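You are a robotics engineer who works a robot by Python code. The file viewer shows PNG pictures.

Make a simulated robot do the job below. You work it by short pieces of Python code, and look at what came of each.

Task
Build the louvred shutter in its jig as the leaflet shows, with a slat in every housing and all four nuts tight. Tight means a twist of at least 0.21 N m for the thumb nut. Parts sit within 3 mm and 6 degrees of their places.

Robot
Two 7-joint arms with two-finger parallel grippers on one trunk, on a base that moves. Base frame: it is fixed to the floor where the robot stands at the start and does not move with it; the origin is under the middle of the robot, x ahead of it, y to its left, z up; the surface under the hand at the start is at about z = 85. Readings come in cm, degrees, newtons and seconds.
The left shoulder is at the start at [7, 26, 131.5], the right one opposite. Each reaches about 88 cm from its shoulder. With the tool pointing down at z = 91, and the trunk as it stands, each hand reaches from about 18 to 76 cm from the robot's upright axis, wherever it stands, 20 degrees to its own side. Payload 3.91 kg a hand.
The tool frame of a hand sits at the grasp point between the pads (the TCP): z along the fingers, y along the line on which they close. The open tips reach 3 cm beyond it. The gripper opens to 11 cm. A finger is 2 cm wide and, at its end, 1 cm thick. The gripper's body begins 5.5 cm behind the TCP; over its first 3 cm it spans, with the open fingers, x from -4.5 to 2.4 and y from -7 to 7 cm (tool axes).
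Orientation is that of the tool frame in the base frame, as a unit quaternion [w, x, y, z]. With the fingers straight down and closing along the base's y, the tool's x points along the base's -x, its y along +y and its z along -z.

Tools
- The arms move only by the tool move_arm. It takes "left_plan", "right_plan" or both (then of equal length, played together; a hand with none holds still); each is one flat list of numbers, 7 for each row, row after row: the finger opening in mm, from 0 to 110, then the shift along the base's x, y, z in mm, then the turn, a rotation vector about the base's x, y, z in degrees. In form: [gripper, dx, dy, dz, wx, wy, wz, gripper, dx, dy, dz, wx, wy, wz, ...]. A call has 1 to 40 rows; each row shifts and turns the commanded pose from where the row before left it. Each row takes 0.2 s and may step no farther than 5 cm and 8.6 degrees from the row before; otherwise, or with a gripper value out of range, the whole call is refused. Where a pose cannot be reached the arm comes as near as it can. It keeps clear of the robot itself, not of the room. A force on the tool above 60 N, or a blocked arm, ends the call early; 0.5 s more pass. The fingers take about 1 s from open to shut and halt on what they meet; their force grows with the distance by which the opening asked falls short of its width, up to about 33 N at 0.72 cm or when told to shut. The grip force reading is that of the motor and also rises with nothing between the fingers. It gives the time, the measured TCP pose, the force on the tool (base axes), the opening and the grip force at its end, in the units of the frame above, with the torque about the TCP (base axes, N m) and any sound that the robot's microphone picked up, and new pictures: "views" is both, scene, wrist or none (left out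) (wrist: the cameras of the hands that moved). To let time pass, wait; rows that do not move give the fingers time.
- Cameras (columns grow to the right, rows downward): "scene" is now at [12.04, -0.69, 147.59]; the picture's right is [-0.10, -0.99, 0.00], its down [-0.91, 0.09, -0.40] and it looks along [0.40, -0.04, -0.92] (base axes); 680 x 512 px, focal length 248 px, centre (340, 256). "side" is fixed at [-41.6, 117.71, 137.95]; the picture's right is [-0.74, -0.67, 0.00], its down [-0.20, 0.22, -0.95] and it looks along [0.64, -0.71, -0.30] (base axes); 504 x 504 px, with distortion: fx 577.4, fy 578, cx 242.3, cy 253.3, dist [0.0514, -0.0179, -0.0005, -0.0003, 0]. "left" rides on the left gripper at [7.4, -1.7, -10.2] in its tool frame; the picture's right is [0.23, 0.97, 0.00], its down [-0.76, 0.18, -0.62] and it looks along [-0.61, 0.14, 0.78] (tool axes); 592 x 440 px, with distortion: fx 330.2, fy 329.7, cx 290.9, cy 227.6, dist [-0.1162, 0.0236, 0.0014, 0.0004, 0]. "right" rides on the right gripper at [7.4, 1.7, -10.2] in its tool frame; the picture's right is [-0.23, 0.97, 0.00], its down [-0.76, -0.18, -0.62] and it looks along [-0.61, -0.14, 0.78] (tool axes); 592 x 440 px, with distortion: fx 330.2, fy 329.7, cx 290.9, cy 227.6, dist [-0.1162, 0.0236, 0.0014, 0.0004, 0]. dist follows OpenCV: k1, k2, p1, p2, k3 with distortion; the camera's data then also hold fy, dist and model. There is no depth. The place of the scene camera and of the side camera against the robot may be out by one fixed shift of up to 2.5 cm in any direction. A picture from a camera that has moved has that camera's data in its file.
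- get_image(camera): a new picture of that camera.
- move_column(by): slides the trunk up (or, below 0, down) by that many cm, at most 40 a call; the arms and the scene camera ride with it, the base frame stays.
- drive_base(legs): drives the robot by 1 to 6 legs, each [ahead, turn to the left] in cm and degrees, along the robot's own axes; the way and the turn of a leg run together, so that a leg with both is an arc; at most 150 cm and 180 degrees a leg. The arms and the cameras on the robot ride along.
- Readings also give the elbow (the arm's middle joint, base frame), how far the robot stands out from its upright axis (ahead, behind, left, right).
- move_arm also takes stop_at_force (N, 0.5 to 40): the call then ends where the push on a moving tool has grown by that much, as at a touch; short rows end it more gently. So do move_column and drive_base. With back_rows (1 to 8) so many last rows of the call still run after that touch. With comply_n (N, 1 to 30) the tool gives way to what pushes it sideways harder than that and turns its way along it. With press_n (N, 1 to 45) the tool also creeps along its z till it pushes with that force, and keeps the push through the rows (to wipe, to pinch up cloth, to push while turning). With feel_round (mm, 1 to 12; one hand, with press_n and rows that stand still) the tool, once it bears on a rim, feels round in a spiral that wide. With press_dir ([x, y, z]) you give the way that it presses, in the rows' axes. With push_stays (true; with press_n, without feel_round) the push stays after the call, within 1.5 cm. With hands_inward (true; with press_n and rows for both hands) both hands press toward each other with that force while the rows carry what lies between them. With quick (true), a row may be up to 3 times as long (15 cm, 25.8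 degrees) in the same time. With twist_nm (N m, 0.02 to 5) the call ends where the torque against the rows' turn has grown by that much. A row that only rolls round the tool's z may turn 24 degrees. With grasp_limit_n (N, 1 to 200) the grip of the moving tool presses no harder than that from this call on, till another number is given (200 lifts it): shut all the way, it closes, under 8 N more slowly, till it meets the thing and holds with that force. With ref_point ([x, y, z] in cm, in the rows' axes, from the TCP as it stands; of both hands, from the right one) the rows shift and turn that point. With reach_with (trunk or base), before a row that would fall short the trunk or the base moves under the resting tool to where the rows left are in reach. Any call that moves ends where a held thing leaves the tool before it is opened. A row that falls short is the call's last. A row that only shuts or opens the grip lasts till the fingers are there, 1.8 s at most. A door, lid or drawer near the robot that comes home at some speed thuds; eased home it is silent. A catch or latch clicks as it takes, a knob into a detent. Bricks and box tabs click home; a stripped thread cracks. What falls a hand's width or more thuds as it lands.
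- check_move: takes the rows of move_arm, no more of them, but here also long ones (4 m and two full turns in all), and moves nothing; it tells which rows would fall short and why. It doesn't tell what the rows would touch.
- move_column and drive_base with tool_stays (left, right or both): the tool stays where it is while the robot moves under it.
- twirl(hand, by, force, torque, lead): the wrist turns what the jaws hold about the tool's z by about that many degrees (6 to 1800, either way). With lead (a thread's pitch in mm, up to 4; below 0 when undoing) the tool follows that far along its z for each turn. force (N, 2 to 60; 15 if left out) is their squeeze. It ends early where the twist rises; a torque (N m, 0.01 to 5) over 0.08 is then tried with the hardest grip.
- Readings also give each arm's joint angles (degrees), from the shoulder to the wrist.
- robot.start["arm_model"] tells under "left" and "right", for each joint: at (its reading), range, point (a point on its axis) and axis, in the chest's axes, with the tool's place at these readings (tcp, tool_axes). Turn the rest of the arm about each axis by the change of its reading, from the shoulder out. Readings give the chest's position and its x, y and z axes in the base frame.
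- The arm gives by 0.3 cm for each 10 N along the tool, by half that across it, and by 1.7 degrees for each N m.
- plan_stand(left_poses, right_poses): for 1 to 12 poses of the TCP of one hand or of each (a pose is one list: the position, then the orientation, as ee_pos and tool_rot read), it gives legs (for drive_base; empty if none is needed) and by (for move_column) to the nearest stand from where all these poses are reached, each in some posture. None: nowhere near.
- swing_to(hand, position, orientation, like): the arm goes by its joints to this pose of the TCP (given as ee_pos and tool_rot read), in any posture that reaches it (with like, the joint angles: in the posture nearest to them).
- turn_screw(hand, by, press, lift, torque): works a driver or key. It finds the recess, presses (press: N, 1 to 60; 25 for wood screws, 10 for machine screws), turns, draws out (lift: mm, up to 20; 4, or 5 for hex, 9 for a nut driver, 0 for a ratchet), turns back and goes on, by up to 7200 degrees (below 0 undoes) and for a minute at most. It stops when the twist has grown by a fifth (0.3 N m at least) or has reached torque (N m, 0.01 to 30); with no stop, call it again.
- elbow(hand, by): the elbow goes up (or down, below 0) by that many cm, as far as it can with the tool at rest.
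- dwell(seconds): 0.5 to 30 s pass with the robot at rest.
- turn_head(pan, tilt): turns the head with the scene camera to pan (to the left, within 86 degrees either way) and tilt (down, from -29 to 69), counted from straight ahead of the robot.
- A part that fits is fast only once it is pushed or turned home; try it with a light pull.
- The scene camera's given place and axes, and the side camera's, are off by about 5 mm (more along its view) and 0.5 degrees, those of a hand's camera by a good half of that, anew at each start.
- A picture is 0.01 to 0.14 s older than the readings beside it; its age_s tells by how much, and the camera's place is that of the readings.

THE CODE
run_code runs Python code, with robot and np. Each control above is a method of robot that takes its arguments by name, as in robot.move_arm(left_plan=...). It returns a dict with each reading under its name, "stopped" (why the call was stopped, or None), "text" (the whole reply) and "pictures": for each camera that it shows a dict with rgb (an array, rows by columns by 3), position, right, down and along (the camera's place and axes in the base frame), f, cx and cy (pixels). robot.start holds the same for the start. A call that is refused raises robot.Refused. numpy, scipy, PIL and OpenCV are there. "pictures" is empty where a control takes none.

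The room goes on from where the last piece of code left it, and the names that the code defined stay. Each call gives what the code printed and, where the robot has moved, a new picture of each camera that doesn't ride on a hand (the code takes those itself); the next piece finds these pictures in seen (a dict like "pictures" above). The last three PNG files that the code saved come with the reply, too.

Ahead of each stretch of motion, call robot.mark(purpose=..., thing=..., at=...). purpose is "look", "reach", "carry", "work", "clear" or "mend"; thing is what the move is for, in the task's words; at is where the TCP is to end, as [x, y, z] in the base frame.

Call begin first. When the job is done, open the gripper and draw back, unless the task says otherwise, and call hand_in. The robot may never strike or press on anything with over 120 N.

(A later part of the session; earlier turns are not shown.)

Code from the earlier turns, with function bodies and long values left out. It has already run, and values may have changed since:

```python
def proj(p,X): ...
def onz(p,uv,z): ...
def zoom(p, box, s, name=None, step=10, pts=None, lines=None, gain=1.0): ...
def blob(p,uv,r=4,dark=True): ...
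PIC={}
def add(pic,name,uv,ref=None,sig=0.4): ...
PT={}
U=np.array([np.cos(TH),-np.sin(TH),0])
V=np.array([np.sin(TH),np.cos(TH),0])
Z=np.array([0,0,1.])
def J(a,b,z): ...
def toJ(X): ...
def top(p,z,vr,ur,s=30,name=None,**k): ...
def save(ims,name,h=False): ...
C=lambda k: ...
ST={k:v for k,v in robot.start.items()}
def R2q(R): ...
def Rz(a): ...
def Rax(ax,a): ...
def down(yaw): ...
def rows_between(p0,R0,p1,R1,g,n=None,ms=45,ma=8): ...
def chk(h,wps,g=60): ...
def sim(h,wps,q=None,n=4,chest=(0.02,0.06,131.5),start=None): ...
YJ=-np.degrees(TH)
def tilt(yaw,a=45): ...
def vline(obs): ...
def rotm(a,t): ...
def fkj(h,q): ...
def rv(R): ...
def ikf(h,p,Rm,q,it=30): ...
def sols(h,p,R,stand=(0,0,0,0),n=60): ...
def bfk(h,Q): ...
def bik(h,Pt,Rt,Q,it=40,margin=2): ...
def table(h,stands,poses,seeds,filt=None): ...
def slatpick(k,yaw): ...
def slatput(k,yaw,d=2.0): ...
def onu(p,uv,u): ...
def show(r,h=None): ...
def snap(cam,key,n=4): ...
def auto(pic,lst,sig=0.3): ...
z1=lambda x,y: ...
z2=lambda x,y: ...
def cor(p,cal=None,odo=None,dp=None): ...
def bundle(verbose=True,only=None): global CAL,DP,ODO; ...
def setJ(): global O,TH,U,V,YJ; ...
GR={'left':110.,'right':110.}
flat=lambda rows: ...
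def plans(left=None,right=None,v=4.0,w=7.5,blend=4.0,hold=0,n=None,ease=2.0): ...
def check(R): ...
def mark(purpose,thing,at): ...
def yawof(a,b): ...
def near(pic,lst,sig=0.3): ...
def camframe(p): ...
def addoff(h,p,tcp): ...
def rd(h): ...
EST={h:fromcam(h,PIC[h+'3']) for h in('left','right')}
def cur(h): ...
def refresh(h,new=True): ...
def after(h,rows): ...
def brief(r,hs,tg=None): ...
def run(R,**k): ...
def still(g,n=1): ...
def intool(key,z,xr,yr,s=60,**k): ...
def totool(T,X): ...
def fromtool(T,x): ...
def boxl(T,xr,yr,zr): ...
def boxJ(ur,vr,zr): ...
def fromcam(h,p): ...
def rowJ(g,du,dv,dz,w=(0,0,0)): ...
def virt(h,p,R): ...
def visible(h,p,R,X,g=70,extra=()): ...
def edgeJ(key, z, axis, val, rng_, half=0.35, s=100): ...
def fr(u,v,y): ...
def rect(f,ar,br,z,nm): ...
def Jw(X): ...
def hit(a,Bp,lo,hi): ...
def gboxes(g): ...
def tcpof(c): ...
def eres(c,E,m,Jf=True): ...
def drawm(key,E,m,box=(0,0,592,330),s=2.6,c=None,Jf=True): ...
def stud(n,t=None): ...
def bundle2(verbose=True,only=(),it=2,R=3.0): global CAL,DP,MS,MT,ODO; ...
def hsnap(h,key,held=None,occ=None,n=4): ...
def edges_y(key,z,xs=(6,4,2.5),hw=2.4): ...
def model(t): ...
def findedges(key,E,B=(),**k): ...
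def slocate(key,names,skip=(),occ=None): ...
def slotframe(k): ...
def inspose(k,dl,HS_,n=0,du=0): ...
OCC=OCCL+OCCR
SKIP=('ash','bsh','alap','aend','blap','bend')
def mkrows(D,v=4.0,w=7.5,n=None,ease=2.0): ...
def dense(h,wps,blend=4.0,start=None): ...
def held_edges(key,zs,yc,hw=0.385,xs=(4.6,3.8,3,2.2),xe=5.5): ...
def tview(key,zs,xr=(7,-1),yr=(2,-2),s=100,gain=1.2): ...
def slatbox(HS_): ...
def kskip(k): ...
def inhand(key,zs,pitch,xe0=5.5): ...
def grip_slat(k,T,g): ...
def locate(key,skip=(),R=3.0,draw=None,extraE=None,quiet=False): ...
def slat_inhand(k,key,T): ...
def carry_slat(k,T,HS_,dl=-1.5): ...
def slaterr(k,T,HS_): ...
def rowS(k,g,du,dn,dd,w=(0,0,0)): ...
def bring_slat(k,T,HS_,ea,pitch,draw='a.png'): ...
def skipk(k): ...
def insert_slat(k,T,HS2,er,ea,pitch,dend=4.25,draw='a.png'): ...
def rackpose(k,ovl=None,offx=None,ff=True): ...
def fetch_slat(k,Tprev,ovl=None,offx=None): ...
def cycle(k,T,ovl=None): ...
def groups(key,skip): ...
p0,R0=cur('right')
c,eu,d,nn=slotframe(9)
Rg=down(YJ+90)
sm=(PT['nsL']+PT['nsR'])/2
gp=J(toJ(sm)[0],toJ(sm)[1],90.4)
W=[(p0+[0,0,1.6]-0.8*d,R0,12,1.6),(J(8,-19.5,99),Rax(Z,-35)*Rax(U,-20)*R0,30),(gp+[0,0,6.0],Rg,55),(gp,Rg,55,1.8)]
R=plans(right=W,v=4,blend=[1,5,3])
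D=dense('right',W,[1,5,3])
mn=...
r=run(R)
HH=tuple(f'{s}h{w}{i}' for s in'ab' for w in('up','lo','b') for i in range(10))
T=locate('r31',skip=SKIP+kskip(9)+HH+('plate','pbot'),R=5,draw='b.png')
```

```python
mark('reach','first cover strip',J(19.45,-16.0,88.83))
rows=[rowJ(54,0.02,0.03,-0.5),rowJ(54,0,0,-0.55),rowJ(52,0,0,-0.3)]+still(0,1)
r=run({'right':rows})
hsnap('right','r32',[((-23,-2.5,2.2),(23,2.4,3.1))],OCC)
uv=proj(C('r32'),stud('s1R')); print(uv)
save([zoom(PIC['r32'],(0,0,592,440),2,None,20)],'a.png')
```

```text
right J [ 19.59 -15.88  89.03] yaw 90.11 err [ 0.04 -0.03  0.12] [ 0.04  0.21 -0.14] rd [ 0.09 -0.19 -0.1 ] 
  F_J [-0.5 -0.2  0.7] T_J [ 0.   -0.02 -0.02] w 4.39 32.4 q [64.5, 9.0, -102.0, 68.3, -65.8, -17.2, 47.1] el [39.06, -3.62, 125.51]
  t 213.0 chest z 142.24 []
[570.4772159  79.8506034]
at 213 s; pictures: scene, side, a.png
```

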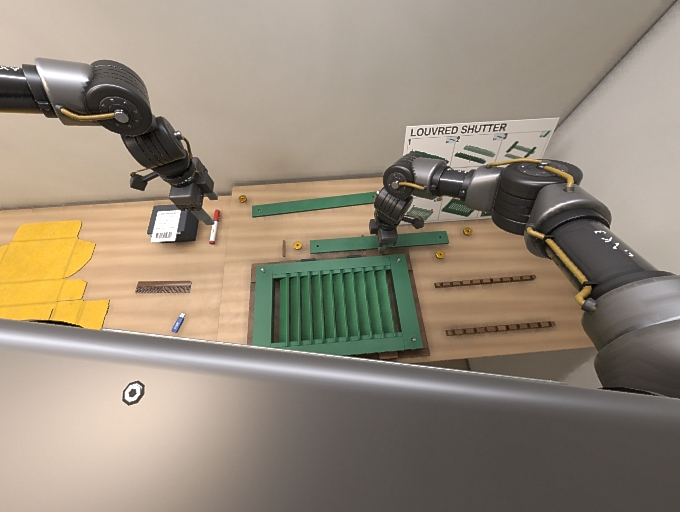

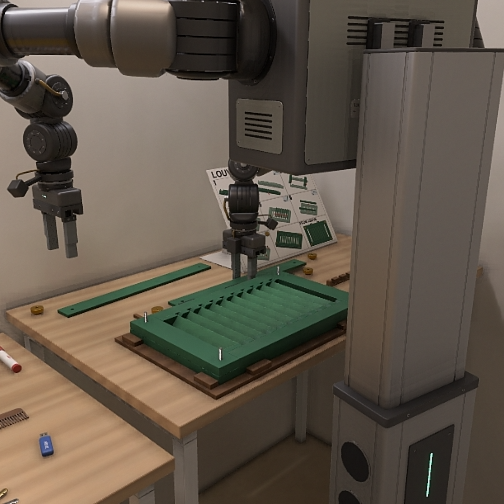

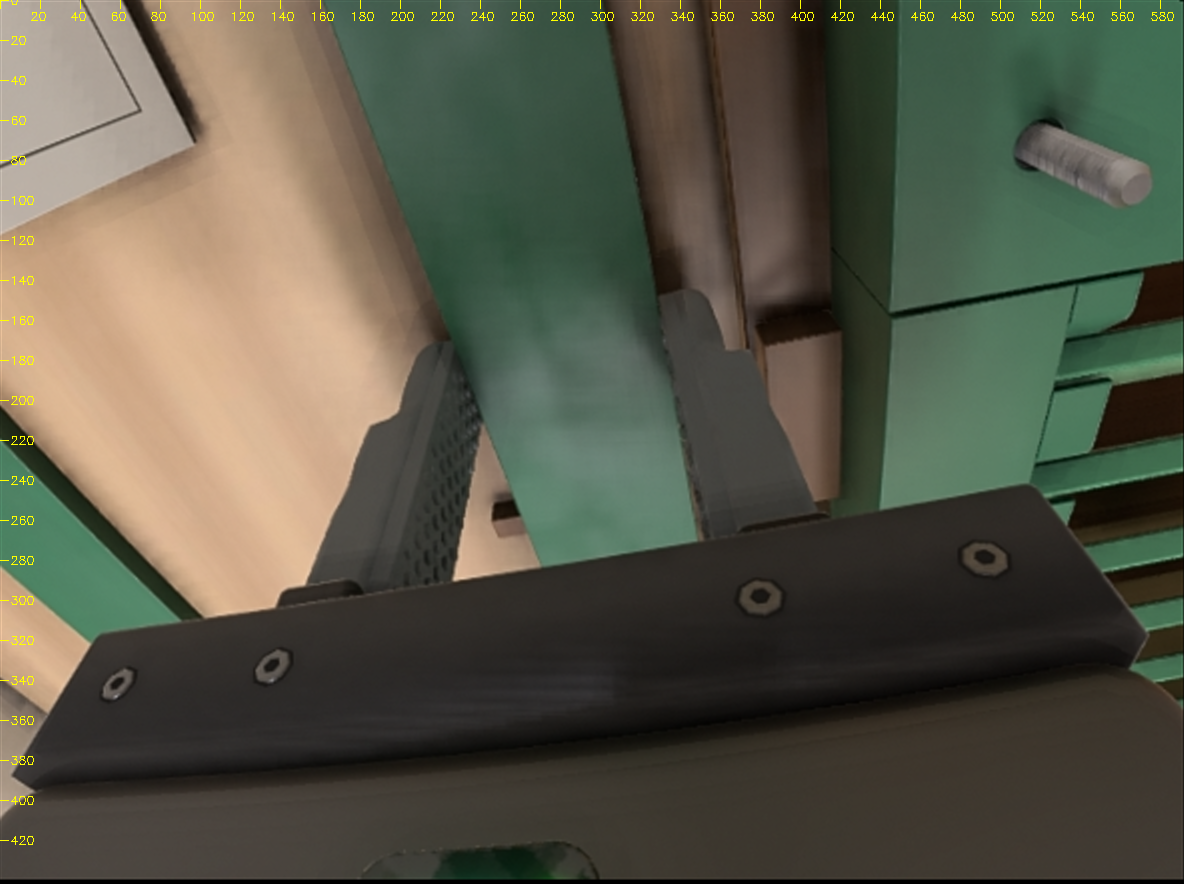

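```python
PT['s1R']=stud('s1R')+0.05*V
add('r32','s1R',(567.7,92.3),None,0.4)
T=locate('r32',skip=SKIP+kskip(9)+HH+('plate','pbot'),R=5); print(proj(C('r32'),PT['s1R']))
def strip_inhand(key,zs,xs=(5.5,4,2.5,-2.6,-3.6)):
    xs=np.array(xs); Y=edges_y(key,zs,xs=xs,hw=2.25); ym=Y.mean(0); a,b=np.polyfit(xs,ym,1); w=Y[0]-Y[1]
    print('  ym',ym.round(3),'w',w.round(3),'yaw',round(np.degrees(a),2),'y0',round(b,3)); return b,np.degrees(a),w
zs=T[0][2]-86.5; print('zs',zs)
y0,yw,w=strip_inhand('r32',zs)
hL=totool(T,J(19.5,4.0,86.5)); hR=totool(T,J(19.5,-36.0,86.5)); print(hL.round(2),hR.round(2))
save([tview('r32',zs,(7,-5),(3.5,-3.5),80)],'a.png')
```

```text
r32 edges 38 med 0.12 dp [-0.17 -0.17 -0.23 -0.08 -0.15 -0.11] sd [0.02 0.03 0.06 0.13 0.22 0.1 ] TCP J [ 19.43 -16.06  88.8 ]
[568.63495757  92.34530623]
zs 2.2989483617522097
  ym [-0.043 -0.046 -0.046 -0.101 -0.103] w [4.46  4.477 4.475 4.434 4.424] yaw 0.43 y0 -0.076
[-20.06  -0.09   2.31] [19.94 -0.08  2.28]
at 213 s; pictures: a.png
```

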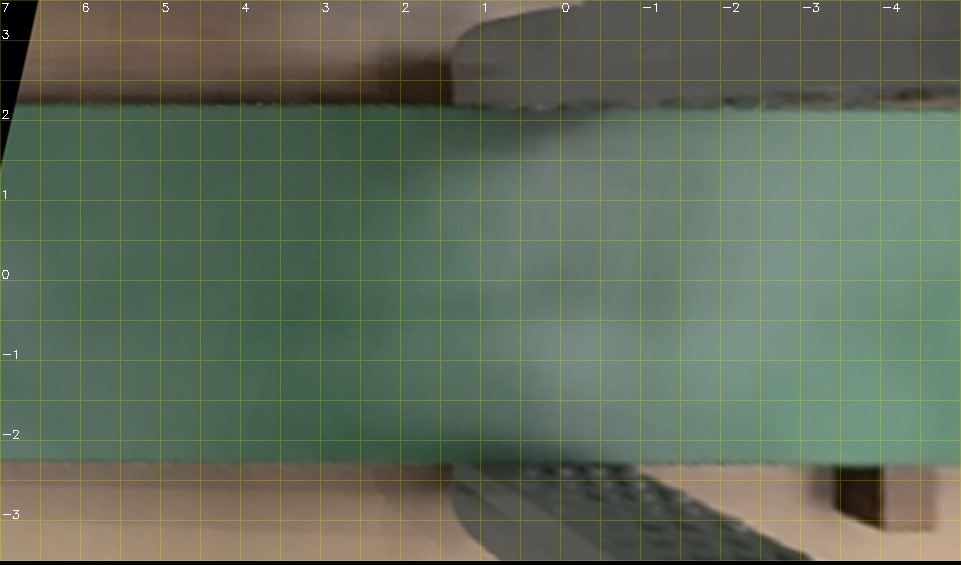

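```python
snap('scene','scene32',8); slocate('scene32',[],skip=SKIP+kskip(9)+('plate','pbot'),occ=OCC)
for n in('nsL','nsR'):
    uv=blob(PIC['scene32'],proj(C('scene32'),PT[n]),2,True); print(n,toJ(onz(C('scene32'),uv,PT[n][2])).round(2),toJ(PT[n]).round(2))
HST=dict(L=hL,R=hR)
EST['right']=T; GR['right']=0; p0,R0=T
tg=(stud('s1L')+stud('s1R'))/2+0.05*V; tg[2]=91.33+0.55+0.7
Rt=down(YJ+90); pt=tg-Rt.apply((hL+hR)/2); print(toJ(pt))
W=[(p0+[0,0,1.5],R0,0,1.2),(p0+[0,0,9],R0,0),(pt+[0,0,3],Rt,0),(pt,Rt,0,1.2)]
R=plans(right=W,v=3.2,blend=[.3,4,2.5]); c_=check(R); assert 'every row' in c_['text']
for p,Rr,g,_ in dense('right',W,[.3,4,2.5])[::20]: print(toJ(p).round(1),end=' ')
```

```text
scene32 244 0.14 [ 0.07 -0.01 -0.19  0.05  0.   -0.09]
nsL [19.56  3.96 86.5 ] [19.53  4.   86.5 ]
nsR [ 19.48 -35.84  86.5 ] [ 19.52 -35.99  86.5 ]
[11.13524161 -0.02068004 94.87859611]
14 rows: every row is in reach
[ 19.4 -16.1  88.8] [ 19.4 -16.1  89.2] [ 19.4 -16.1  89.5] [ 19.4 -16.1  89.9] [ 19.4 -16.1  90.3] [ 19.4 -16.1  92.2] [ 19.4 -16.1  94. ] [ 19.3 -15.8  95.7] [ 19.  -15.2  96.9] [ 17.4 -12.1  97.8] [15.3 -8.  97.8] [13.2 -4.  97.9] [11.4 -0.6 97.5] [11.2 -0.2 97. ] [11.1 -0.  96.4] [11.1 -0.  95.6] [11.1 -0.  94.9]
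at 213 s; pictures: scene, side
```

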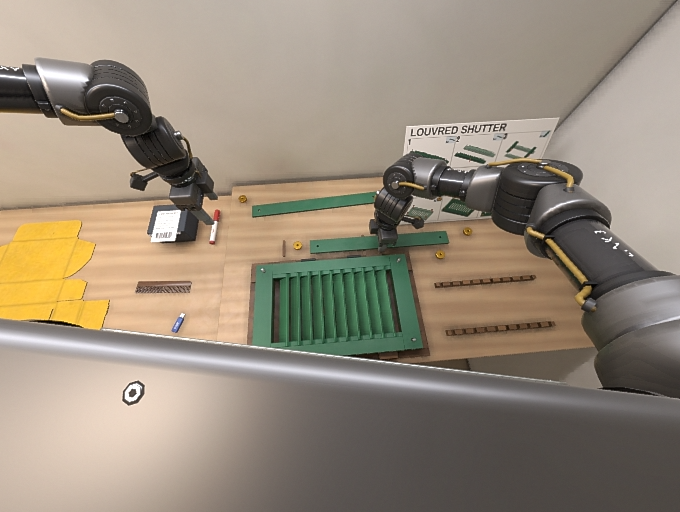

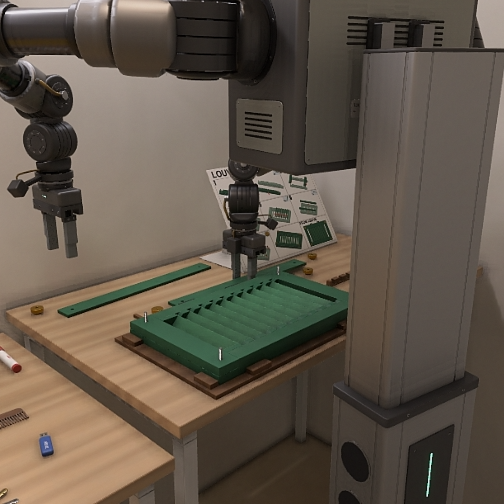

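```python
hsnap('left','left32',None,OCC)
mark('carry','first cover strip',pt-[0,0,2.6])
r=run(R); assert r['stopped'] is None
SB=[((-22.7,-2.5,2.2),(22.7,2.4,3.1))]
STRF=[((8.9,-22.7,91.8),(13.6,22.7,92.7))]
hsnap('right','r33',SB,OCC); T=locate('r33',skip=SKIP+kskip(9)+HH+('plate','pbot'),R=4,draw='a.png')
y0,yw,w=strip_inhand('r33',zs)
refresh('left',False); hsnap('left','left33',None,OCC+STRF); snap('scene','scene33',8); snap('side','side33',8)
save([zoom(PIC['left32'],(80,130,200,220),5,None,10),zoom(PIC['left33'],(80,130,200,220),5,None,10)],'b.png',True)
```

```text
right J [11.23  0.05 95.05] yaw 90.17 err [0.1  0.07 0.17] [0.16 0.1  0.17] rd [-0.06 -0.14  0.05] 
  F_J [-0.3 -0.  -0.7] T_J [-0.01  0.03  0.  ] w 4.39 33.3 q [72.3, -8.9, -112.1, 85.1, -69.2, -15.7, 83.5] el [42.72, 7.24, 130.1]
  t 216.2 chest z 142.56 []
r33 edges 3 med 0.04 dp [ 0.01 -0.   -0.01 -0.   -0.   -0.  ] sd [0.07 0.09 0.07 0.11 0.1  0.11] TCP J [11.24  0.05 95.04]
  ym [-0.051 -0.049 -0.05  -0.093 -0.103] w [4.467 4.471 4.473 4.441 4.446] yaw 0.36 y0 -0.076
at 216 s; pictures: scene, side, a.png, b.png
```

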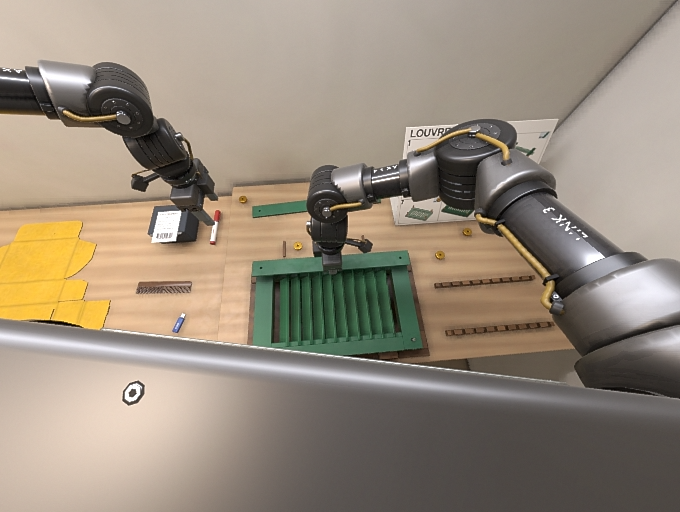

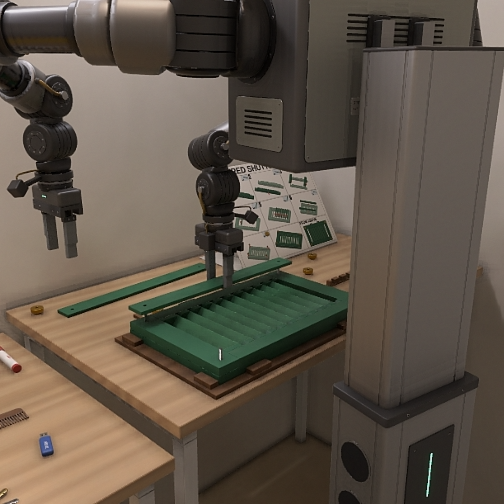

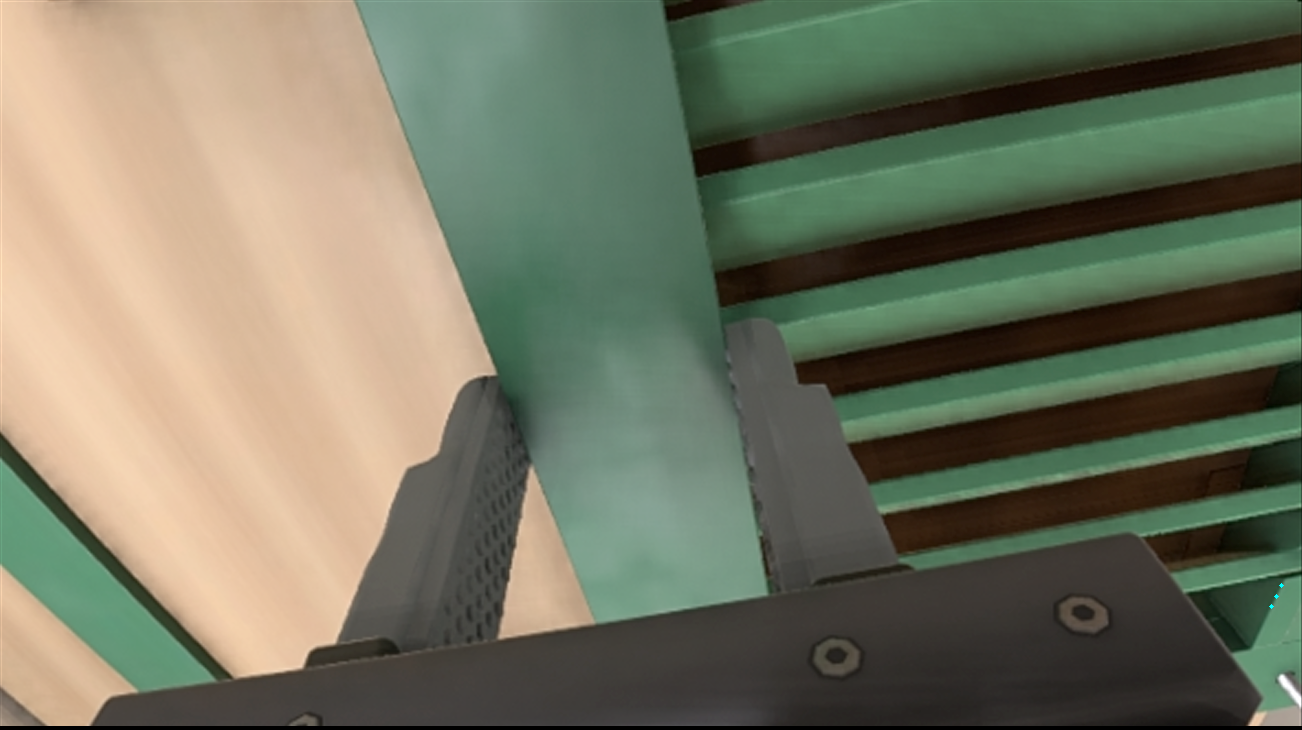

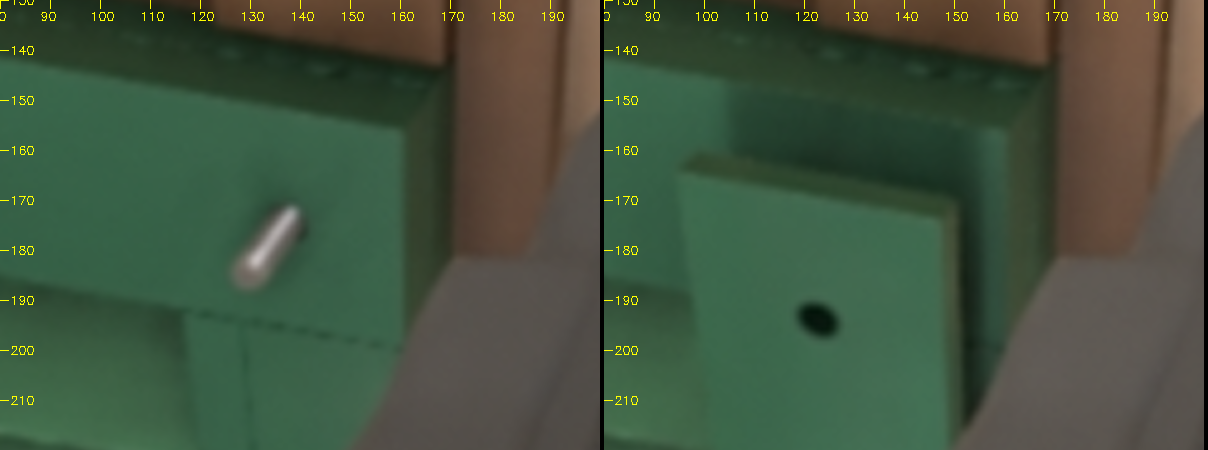

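```python
slocate('scene33',[],skip=SKIP+kskip(9)+('plate','pbot','a'),occ=OCC+STRF)
slocate('scene32',[],skip=SKIP+kskip(9)+('plate','pbot','a'),occ=OCC+STRF)
TL=locate('left32',skip=SKIP+kskip(9)+HH,R=3); TL=locate('left33',skip=SKIP+kskip(9)+HH,R=3)
hl=stud('s1L')+[0,0,1.3]; hr=stud('s1R')+[0,0,1.3]
def zc(key,X,h=14,s=14,pts=None):
    u,v=np.round(proj(C(key),X)).astype(int); return zoom(C(key),(u-h,v-h,u+h,v+h),s,None,5,pts=pts)
save([np.hstack([zc('scene32',hl),zc('scene33',hl,pts=[hl]),zc('side33',hl,pts=[hl])]),np.hstack([zc('scene32',hr),zc('scene33',hr,pts=[hr]),zc('side33',hr,pts=[hr])])],'a.png')
for key,X,rr in(('left33',hl,6),('scene33',hl,2),('scene33',hr,2)):
    uv=blob(PIC[key],proj(C(key),X),rr,True); print(key,uv,[toJ(onz(C(key),uv,z)).round(2).tolist() for z in(92.5,92.7)])
print(toJ(onz(C('left32'),(129.4,185.3),91.33)).round(2), toJ(stud('s1L')).round(2))
for n in'LR': print(n,toJ(fromtool(T,HST[n])).round(2))
```

```text
scene33 150 0.15 [ 0.04 -0.01 -0.05  0.02 -0.06 -0.05]
scene32 153 0.16 [ 0.04 -0.   -0.03  0.02 -0.05 -0.07]
left32 edges 73 med 0.19 dp [-0.    0.    0.04  0.02  0.   -0.06] sd [0.04 0.05 0.07 0.1  0.09 0.09] TCP J [ 24.14  30.02 106.15]
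left33 edges 65 med 0.15 dp [-0.01  0.01  0.02  0.02 -0.   -0.01] sd [0.04 0.05 0.07 0.1  0.09 0.09] TCP J [ 24.13  30.05 106.12]
left33 (np.float64(122.73), np.float64(193.87)) [[11.18, 19.86, 92.5], [11.27, 20.01, 92.7]]
scene33 (np.float64(260.49), np.float64(267.48)) [[11.43, 20.07, 92.5], [11.35, 20.01, 92.7]]
scene33 (np.float64(399.7), np.float64(257.4)) [[11.25, -19.95, 92.5], [11.18, -19.89, 92.7]]
[11.31 20.03 91.33] [11.22 19.99 91.32]
L [11.26 20.11 92.78]
R [ 11.37 -19.89  92.71]
at 216 s; pictures: a.png
```

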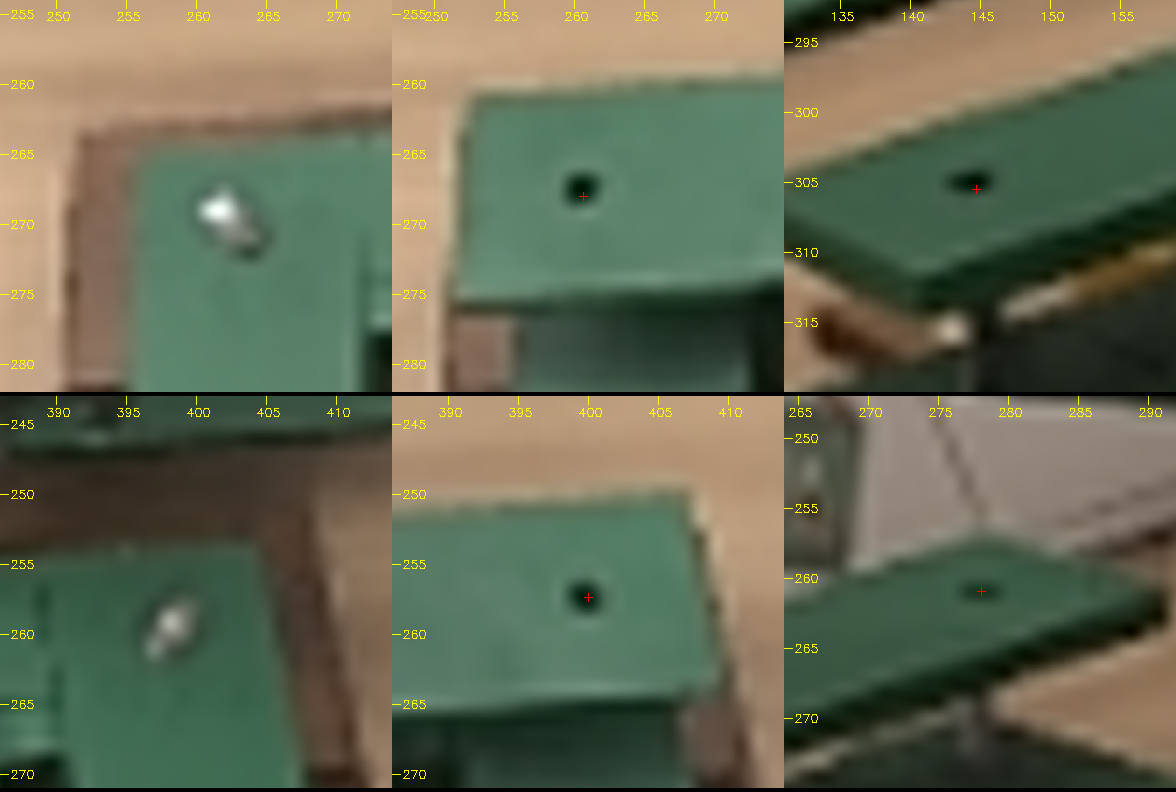

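```python
mark('carry','first cover strip',J(11.15,0,92.25))
rows=[rowJ(0,-0.02,0,-0.35),rowJ(0,0,0,-0.3),rowJ(0,0,0,-0.25),rowJ(0,0,0,-0.25)]
r=run({'right':rows},stop_at_force=3)
refresh('left',False); hsnap('left','left34',None,OCC+STRF); snap('scene','scene34',8); snap('side','side34',8); hsnap('right','r34',SB,OCC)
y0,yw,w=strip_inhand('r34',zs)
hl=stud('s1L')+[0,0,.25]; hr=stud('s1R')+[0,0,.25]
save([np.hstack([zc('left34',hl),zc('scene34',hl,pts=[hl]),zc('side34',hl,pts=[hl])]),np.hstack([zc('scene34',hr,pts=[hr]),zc('side34',hr,pts=[hr])])],'a.png')
```

```text
right J [11.13  0.02 93.71] yaw 90.11 err [-0.08 -0.03 -0.19] [-0.04 -0.04 -0.06] rd [ 0.2  -0.18 -0.01] 
  F_J [ 0.3 -0.1 -1.8] T_J [0.05 0.05 0.02] w 4.39 32.8 q [71.0, -9.1, -113.0, 83.1, -68.0, -16.2, 81.9] el [42.34, 7.32, 129.19]
  t 217.5 chest z 142.56 []
  ym [-0.14  -0.11  -0.115 -0.155 -0.171] w [4.657 4.596 4.592 4.576 4.601] yaw 0.29 y0 -0.144
at 218 s; pictures: scene, side, a.png
```

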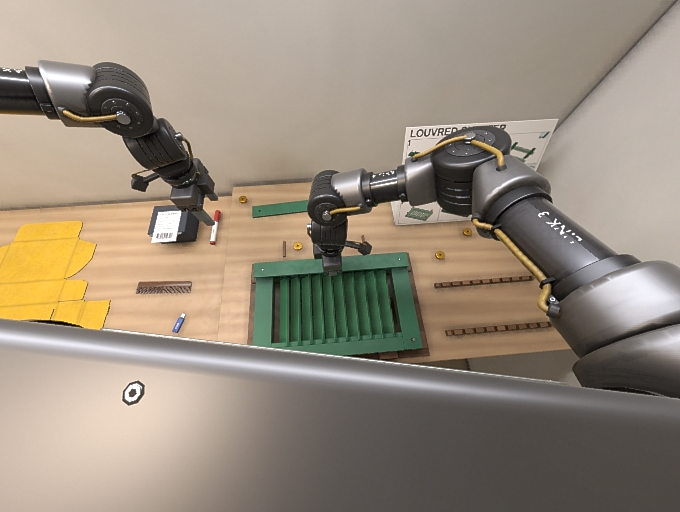

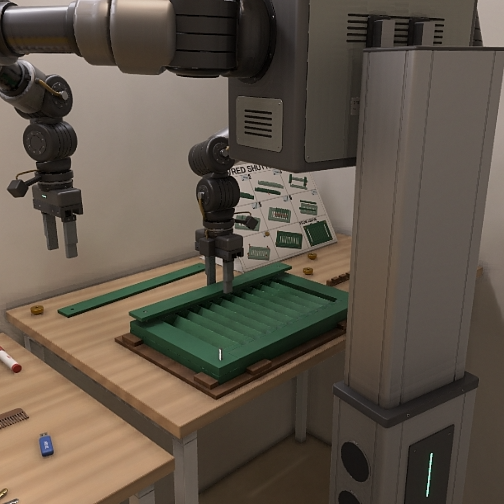

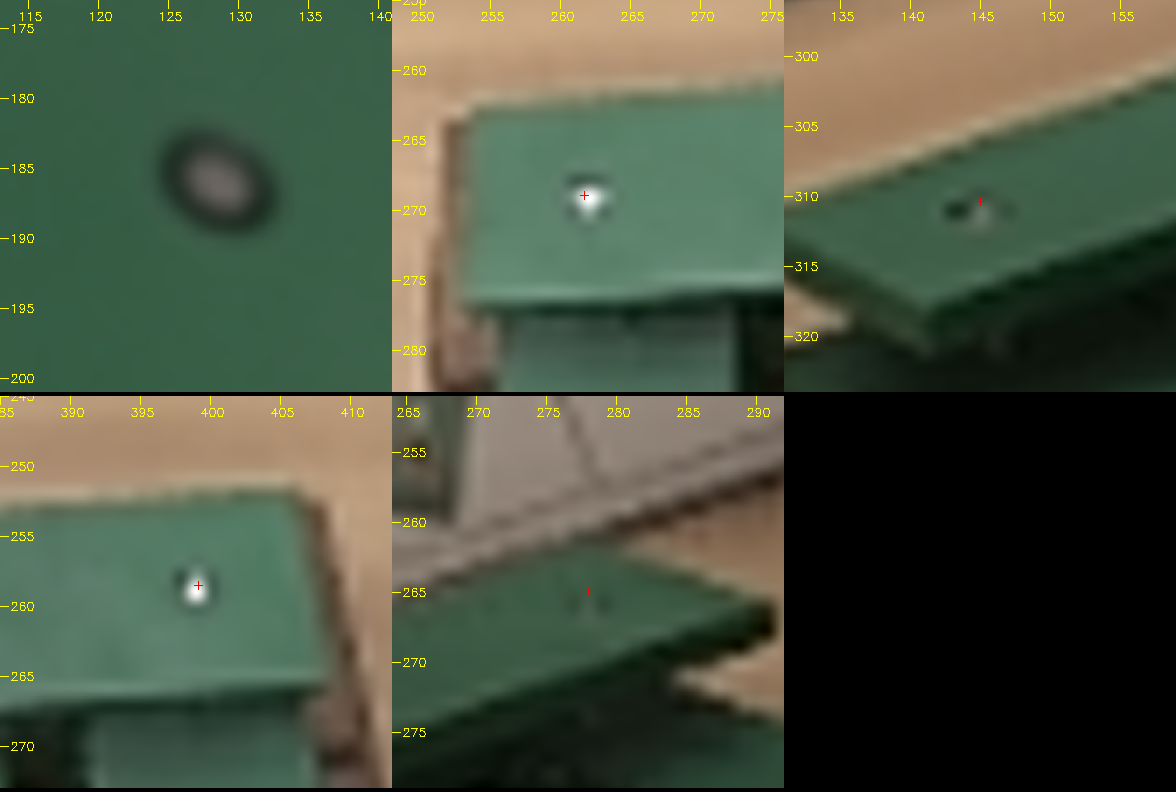

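```python
rows=[rowJ(0,0,0,-0.4),rowJ(0,0,0,-0.45),rowJ(0,0,0,-0.35),rowJ(0,0,0,-0.25)]
r=run({'right':rows},stop_at_force=5)
refresh('left',False); hsnap('left','left35',None,OCC); snap('scene','scene35',8); snap('side','side35',8); hsnap('right','r35',SB,OCC)
hl=stud('s1L')-[0,0,1.3]; hr=stud('s1R')-[0,0,1.3]
save([np.hstack([zc('left35',hl,49,4),zc('scene35',hl),zc('side35',hl,28,7)]),np.hstack([zc('scene35',hr),zc('side35',hr,28,7)])],'a.png')
save([PIC['r35']['rgb']],'b.png')
```

```text
right J [11.28 -0.09 92.3 ] yaw 90.17 err [ 0.15 -0.11  0.04] [-0.12  0.11  0.06] rd [ 0.1  -0.05  0.19] 
  F_J [-0.1  0.6 -0.7] T_J [-0.02 -0.04  0.06] w 4.39 32.8 q [70.5, -9.7, -115.1, 81.2, -65.7, -15.6, 80.8] el [42.19, 8.23, 128.78]
  t 219.0 chest z 142.42 []
at 219 s; pictures: scene, side, a.png, b.png
```

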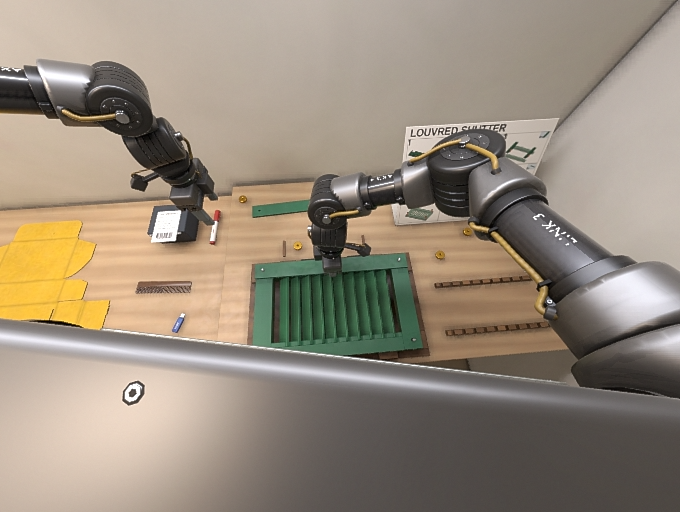

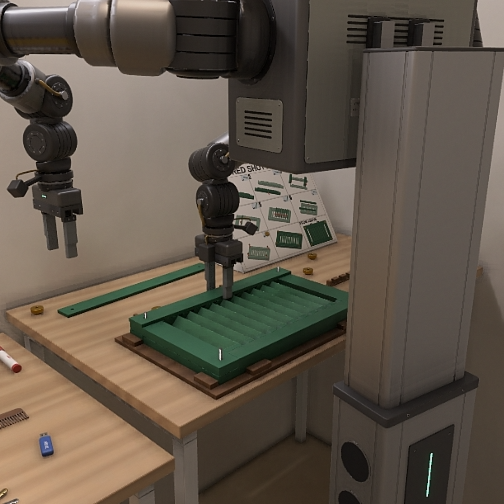

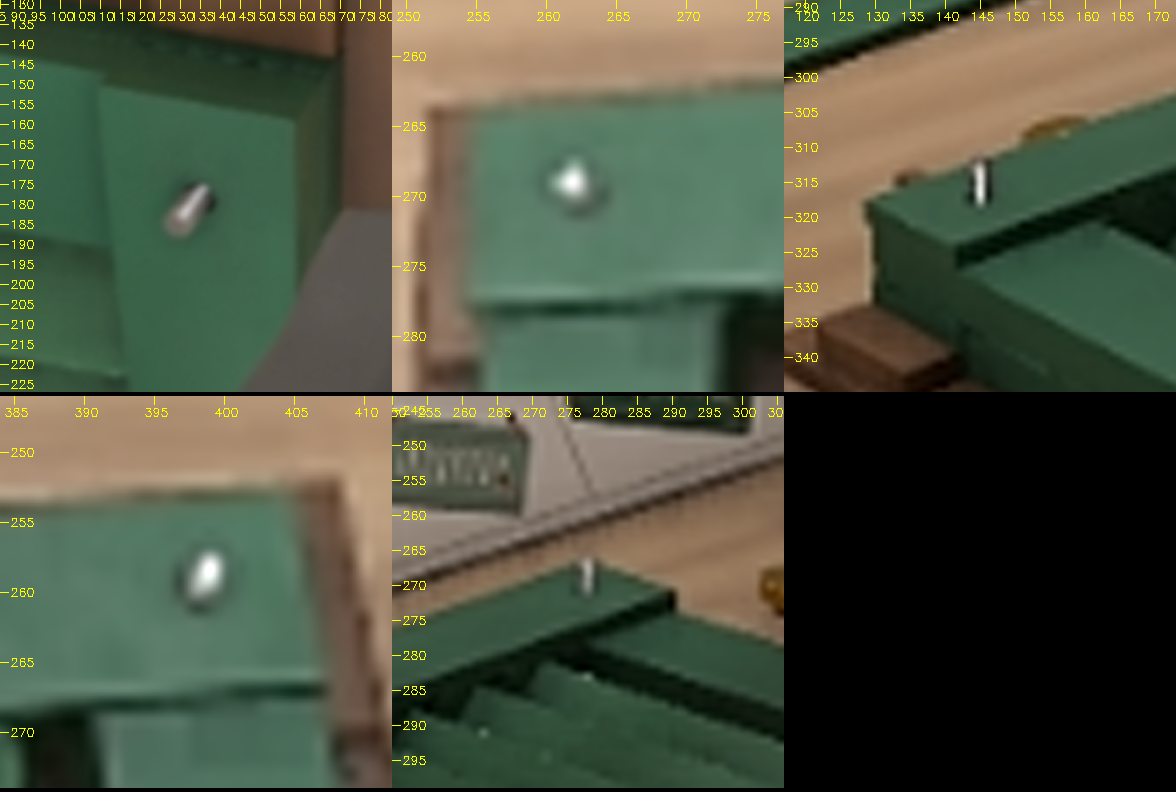

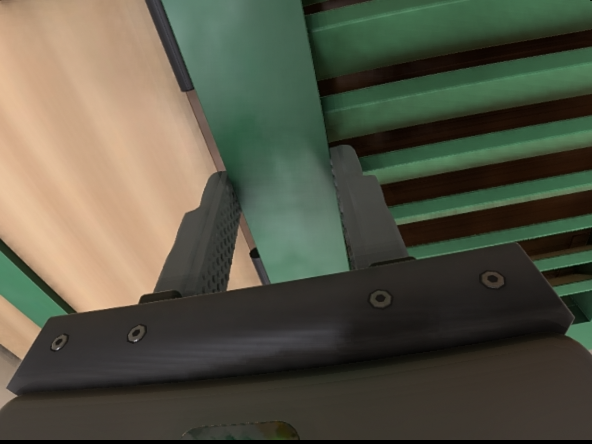

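```python
fm=(PT['fsL']+PT['fsR'])/2; dd=toJ(PT['fsR'])-toJ(PT['fsL']); ya=np.degrees(np.arctan2(dd[0],-dd[1])); print(toJ(fm),ya)
RgL=down(YJ-90+ya); gL=J(*toJ(fm)[:2],88.15)
print(chk('left',[(gL+[0,0,6],RgL),(gL,RgL)])['text'])
print(chk('left',[(gL+[0,0,6],RgL),(J(10,2,99),down(YJ-90)),(J(-11.23,0,97),down(YJ-90)),(J(-11.23,0,92.3),down(YJ-90))])['text'])
for n,z in(('N1',88.3),('N2',88.3)):
    for y in(-90,-135,180):
        print(n,y,chk('left',[(J(*toJ(PT[n])[:2],z),down(YJ+y))])['text'][:400])
for u in(11.23,-11.23):
    for y in(-90,-135,180,135):
        print(u,y,chk('left',[(J(u,20,100),down(YJ+y)),(J(u,20,93.2),down(YJ+y))])['text'][:400])
print(ST['trunk travel left (down, up)'] if 'trunk travel left (down, up)' in ST else list(ST.keys()))
```

```text
[36.39972457  3.52540769 85.73035962] 3.2906104990163767
every row is in reach
left hand would fall short: row 2, 3, 4 (row 2: the arm would meet the other arm; short by 12.3 cm and 1.0 degrees; no clear posture reaches the last pose from here; it does with the base -10.0 cm ahead and 0.0 to the left and the trunk moved by -15.0; it does with the tool turned by [1.0, 15.0, 0.0] degrees about the base axes; with reach_with the robot looks for a place from which the rows are in reach)
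N1 -90 every row is in reach
N1 -135 every row is in reach
N1 180 every row is in reach
N2 -90 every row is in reach
N2 -135 every row is in reach
N2 180 every row is in reach
11.23 -90 every row is in reach
11.23 -135 every row is in reach
11.23 180 every row is in reach
11.23 135 every row is in reach
-11.23 -90 left hand would fall short: row 1, 2 (row 1: joint 3, 4 at its end (1 is at the shoulder); short by 15.2 cm and 0.0 degrees; another posture of the arm reaches the last pose; with reach_with the robot looks for a place from which the rows are in reach)
-11.23 -135 left hand would fall short: row 1, 2 (row 1: joint 3, 4 at its end (1 is at the shoulder); short by 15.2 cm and 18.0 degrees; another posture of the arm reaches the last pose; with reach_with the robot looks for a place from which the rows are in reach)
-11.23 180 left hand would fall short: row 1, 2 (row 1: joint 3, 4 at its end (1 is at the shoulder); short by 15.4 cm and 37.0 degrees; another posture of the arm reaches the last pose; with reach_with the robot looks for a place from which the rows are in reach)
-11.23 135 left hand would fall short: row 1, 2 (row 1: joint 3, 4 at its end (1 is at the shoulder); short by 15.4 cm and 56.0 degrees; another posture of the arm reaches the last pose; with reach_with the robot looks for a place from which the rows are in reach)
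[-93.4, 0.6]
at 219 s; pictures: scene, side
```

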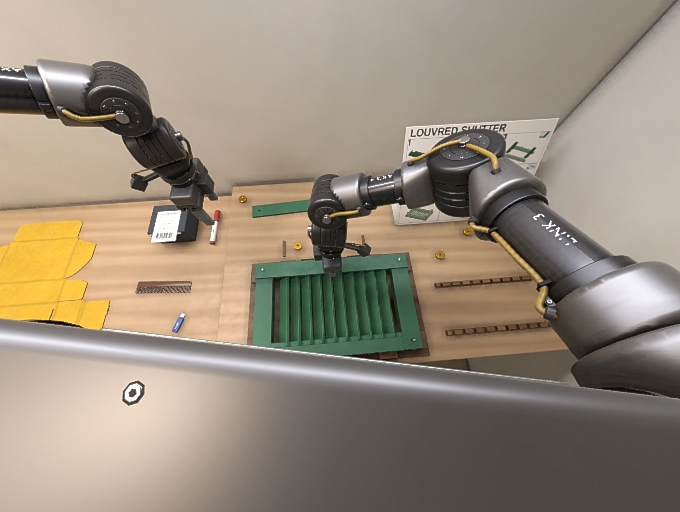

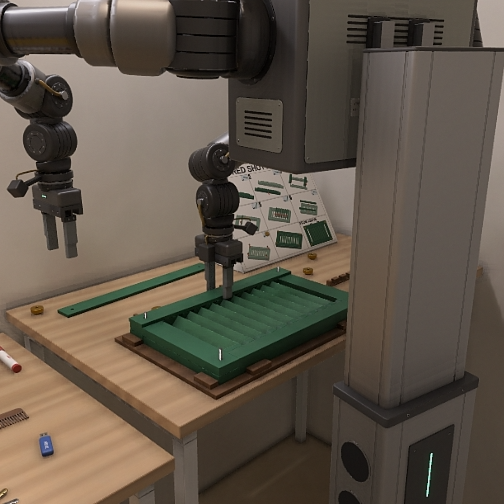

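```python
def chk2(L,Rr,g=40):
    out={}
    for h,wps in(('left',L),('right',Rr)):
        p,R=cur(h); rows=[]
        for p1,R1 in wps: rows+=rows_between(p,R,p1,R1,g,1); p,R=np.array(p1,float),R1
        out[h]=rows
    n=max(len(x) for x in out.values())
    for h in out: out[h]+=[[g,0,0,0,0,0,0]]*(n-len(out[h]))
    return robot.check_move(**{h+'_plan':flat(x) for h,x in out.items()})['text']
D=lambda y:down(YJ+y)
RN3=[(J(11.2,0,98),D(90)),(J(13.65,-34.76,97),D(135)),(J(13.65,-34.76,88.35),D(135))]
print(chk2([cur('left'),cur('left'),(gL+[0,0,6],RgL),(gL,RgL),(gL+[0,0,9],RgL),(J(10,2,99),D(-90)),(J(-11.23,0,97),D(-90)),(J(-11.23,0,92.3),D(-90))],RN3))
for y in(-90,-135,180,135,90):
    print(y,chk2([cur('left'),(J(20.5,10.4,95),D(-90)),(J(20.5,10.4,88.3),D(-90)),(J(15,12,96),D(-90)),(J(0,19,95.5),D(max(y%360,200))),(J(-11.23,20,95.1),D(y)),(J(-11.23,20,93.1),D(y))],RN3)[:330])
for y in(90,135,180):
    print('R near-left',y,chk2([(J(30,35,106),D(-90))],[(J(11.2,0,98),D(90)),(J(-11.23,20,96),D(y)),(J(-11.23,20,93.1),D(y))])[:330])
    print('R near-right',y,chk2([cur('left')],RN3+[(J(10,-33,96),D(y)),(J(-11.23,-20,96),D(y)),(J(-11.23,-20,93.1),D(y))])[:330])
```

```text
every row is in reach
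-90 left hand would fall short: row 6, 7 (row 6: joint 3, 4, 5 at its end (1 is at the shoulder); short by 2.1 cm and 0.0 degrees; another posture of the arm reaches the last pose; with reach_with the robot looks for a place from which the rows are in reach)
-135 left hand would fall short: row 6 (row 6: joint 3, 4, 5 at its end (1 is at the shoulder); short by 2.0 cm and 0.0 degrees; another posture of the arm reaches the last pose; with reach_with the robot looks for a place from which the rows are in reach)
180 left hand would fall short: row 6, 7 (row 6: joint 3, 4, 5 at its end (1 is at the shoulder); short by 1.9 cm and 3.0 degrees; another posture of the arm reaches the last pose; with reach_with the robot looks for a place from which the rows are in reach)
135 left hand would fall short: row 6 (row 6: joint 3, 4, 5 at its end (1 is at the shoulder); short by 1.6 cm and 8.0 degrees; another posture of the arm reaches the last pose; with reach_with the robot looks for a place from which the rows are in reach)
90 left hand would fall short: row 6 (row 6: joint 3, 4, 5 at its end (1 is at the shoulder); short by 1.6 cm and 14.0 degrees; another posture of the arm reaches the last pose; with reach_with the robot looks for a place from which the rows are in reach)
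R near-left 90 right hand would fall short: row 2, 3 (row 2: the arm would meet the robot's body; short by 16.6 cm and 0.0 degrees; no clear posture reaches the last pose from here; with reach_with the robot looks for a place from which the rows are in reach)
R near-right 90 every row is in reach
R near-left 135 right hand would fall short: row 2, 3 (row 2: the arm would meet the robot's body; short by 16.5 cm and 24.0 degrees; no clear posture reaches the last pose from here; it does with the tool turned by [30.0, -2.0, 0.0] degrees about the base axes; with reach_with the robot looks for a place from which the rows are in reach)
R near-right 135 every row is in reach
R near-left 180 right hand would fall short: row 2, 3 (row 2: the arm would meet the robot's body; short by 16.0 cm and 48.0 degrees; no clear posture reaches the last pose from here; with reach_with the robot looks for a place from which the rows are in reach)
R near-right 180 every row is in reach
at 219 s; pictures: scene, side
```

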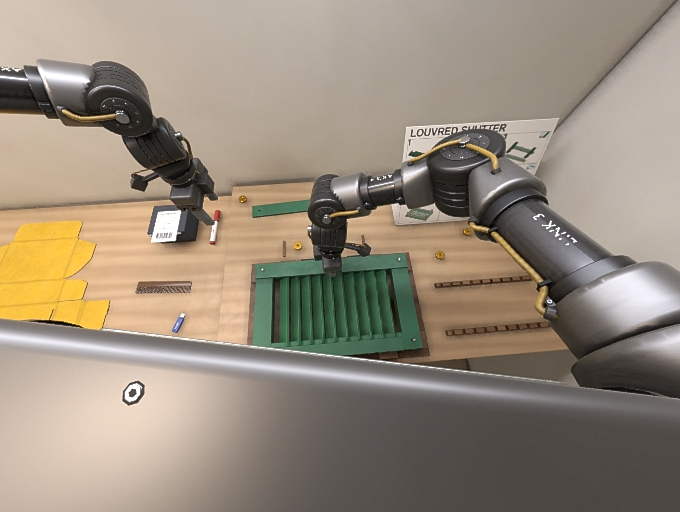

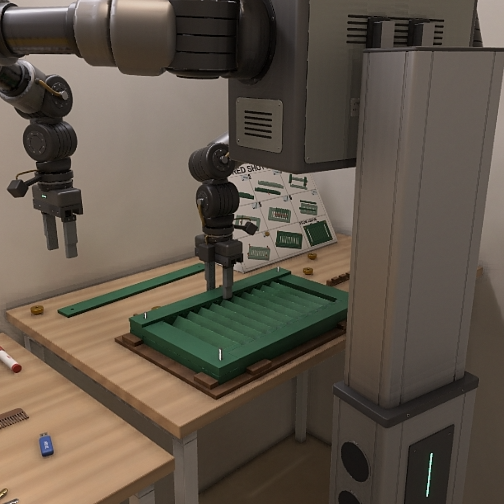

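```python
slocate('scene35',[],skip=SKIP+kskip(9)+('plate','pbot','a'),occ=OCC+STRF)
save([top(C('scene35'),85.5,(25,-60),(32,-2),13,lab=5,grid=1)],'a.png')
save([zoom(PIC['side35'],(120,220,360,340),4,None,0,gain=1.2)],'b.png')
```

```text
scene35 152 0.16 [ 0.04 -0.01 -0.04  0.02 -0.06 -0.06]
at 219 s; pictures: a.png, b.png
```

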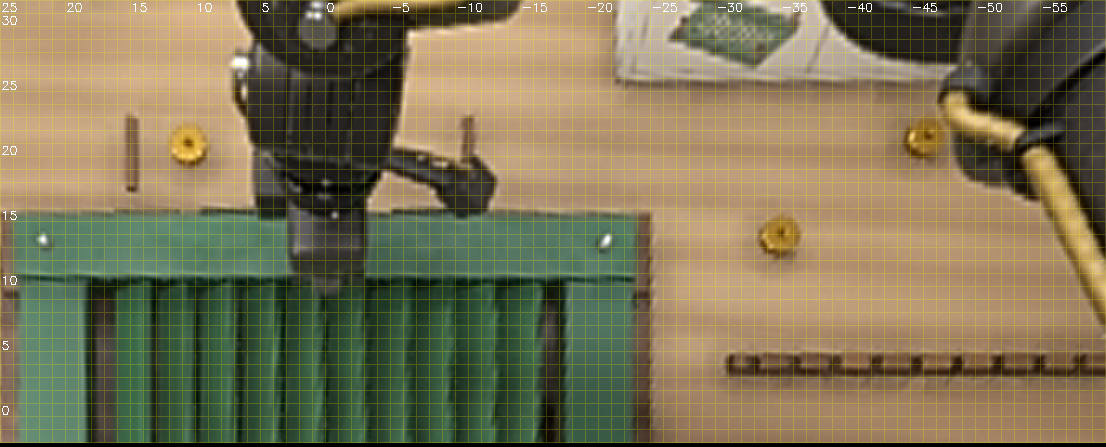

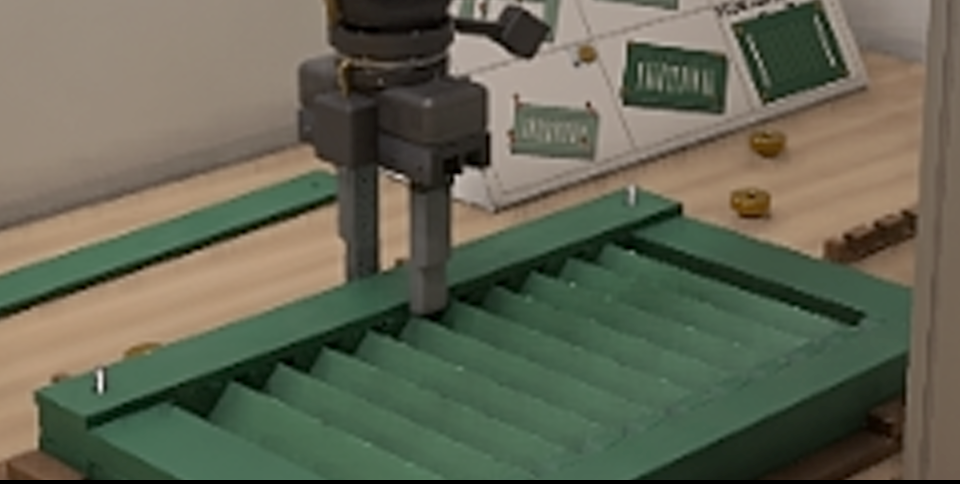

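```python
ims=[top(C(k),85.8,(22,-50),(27,12),15,lab=5,grid=0) for k in('scene3','scene19','scene31','scene33','scene35')]
save(ims,'a.png')
```

```text
at 219 s; pictures: a.png
```

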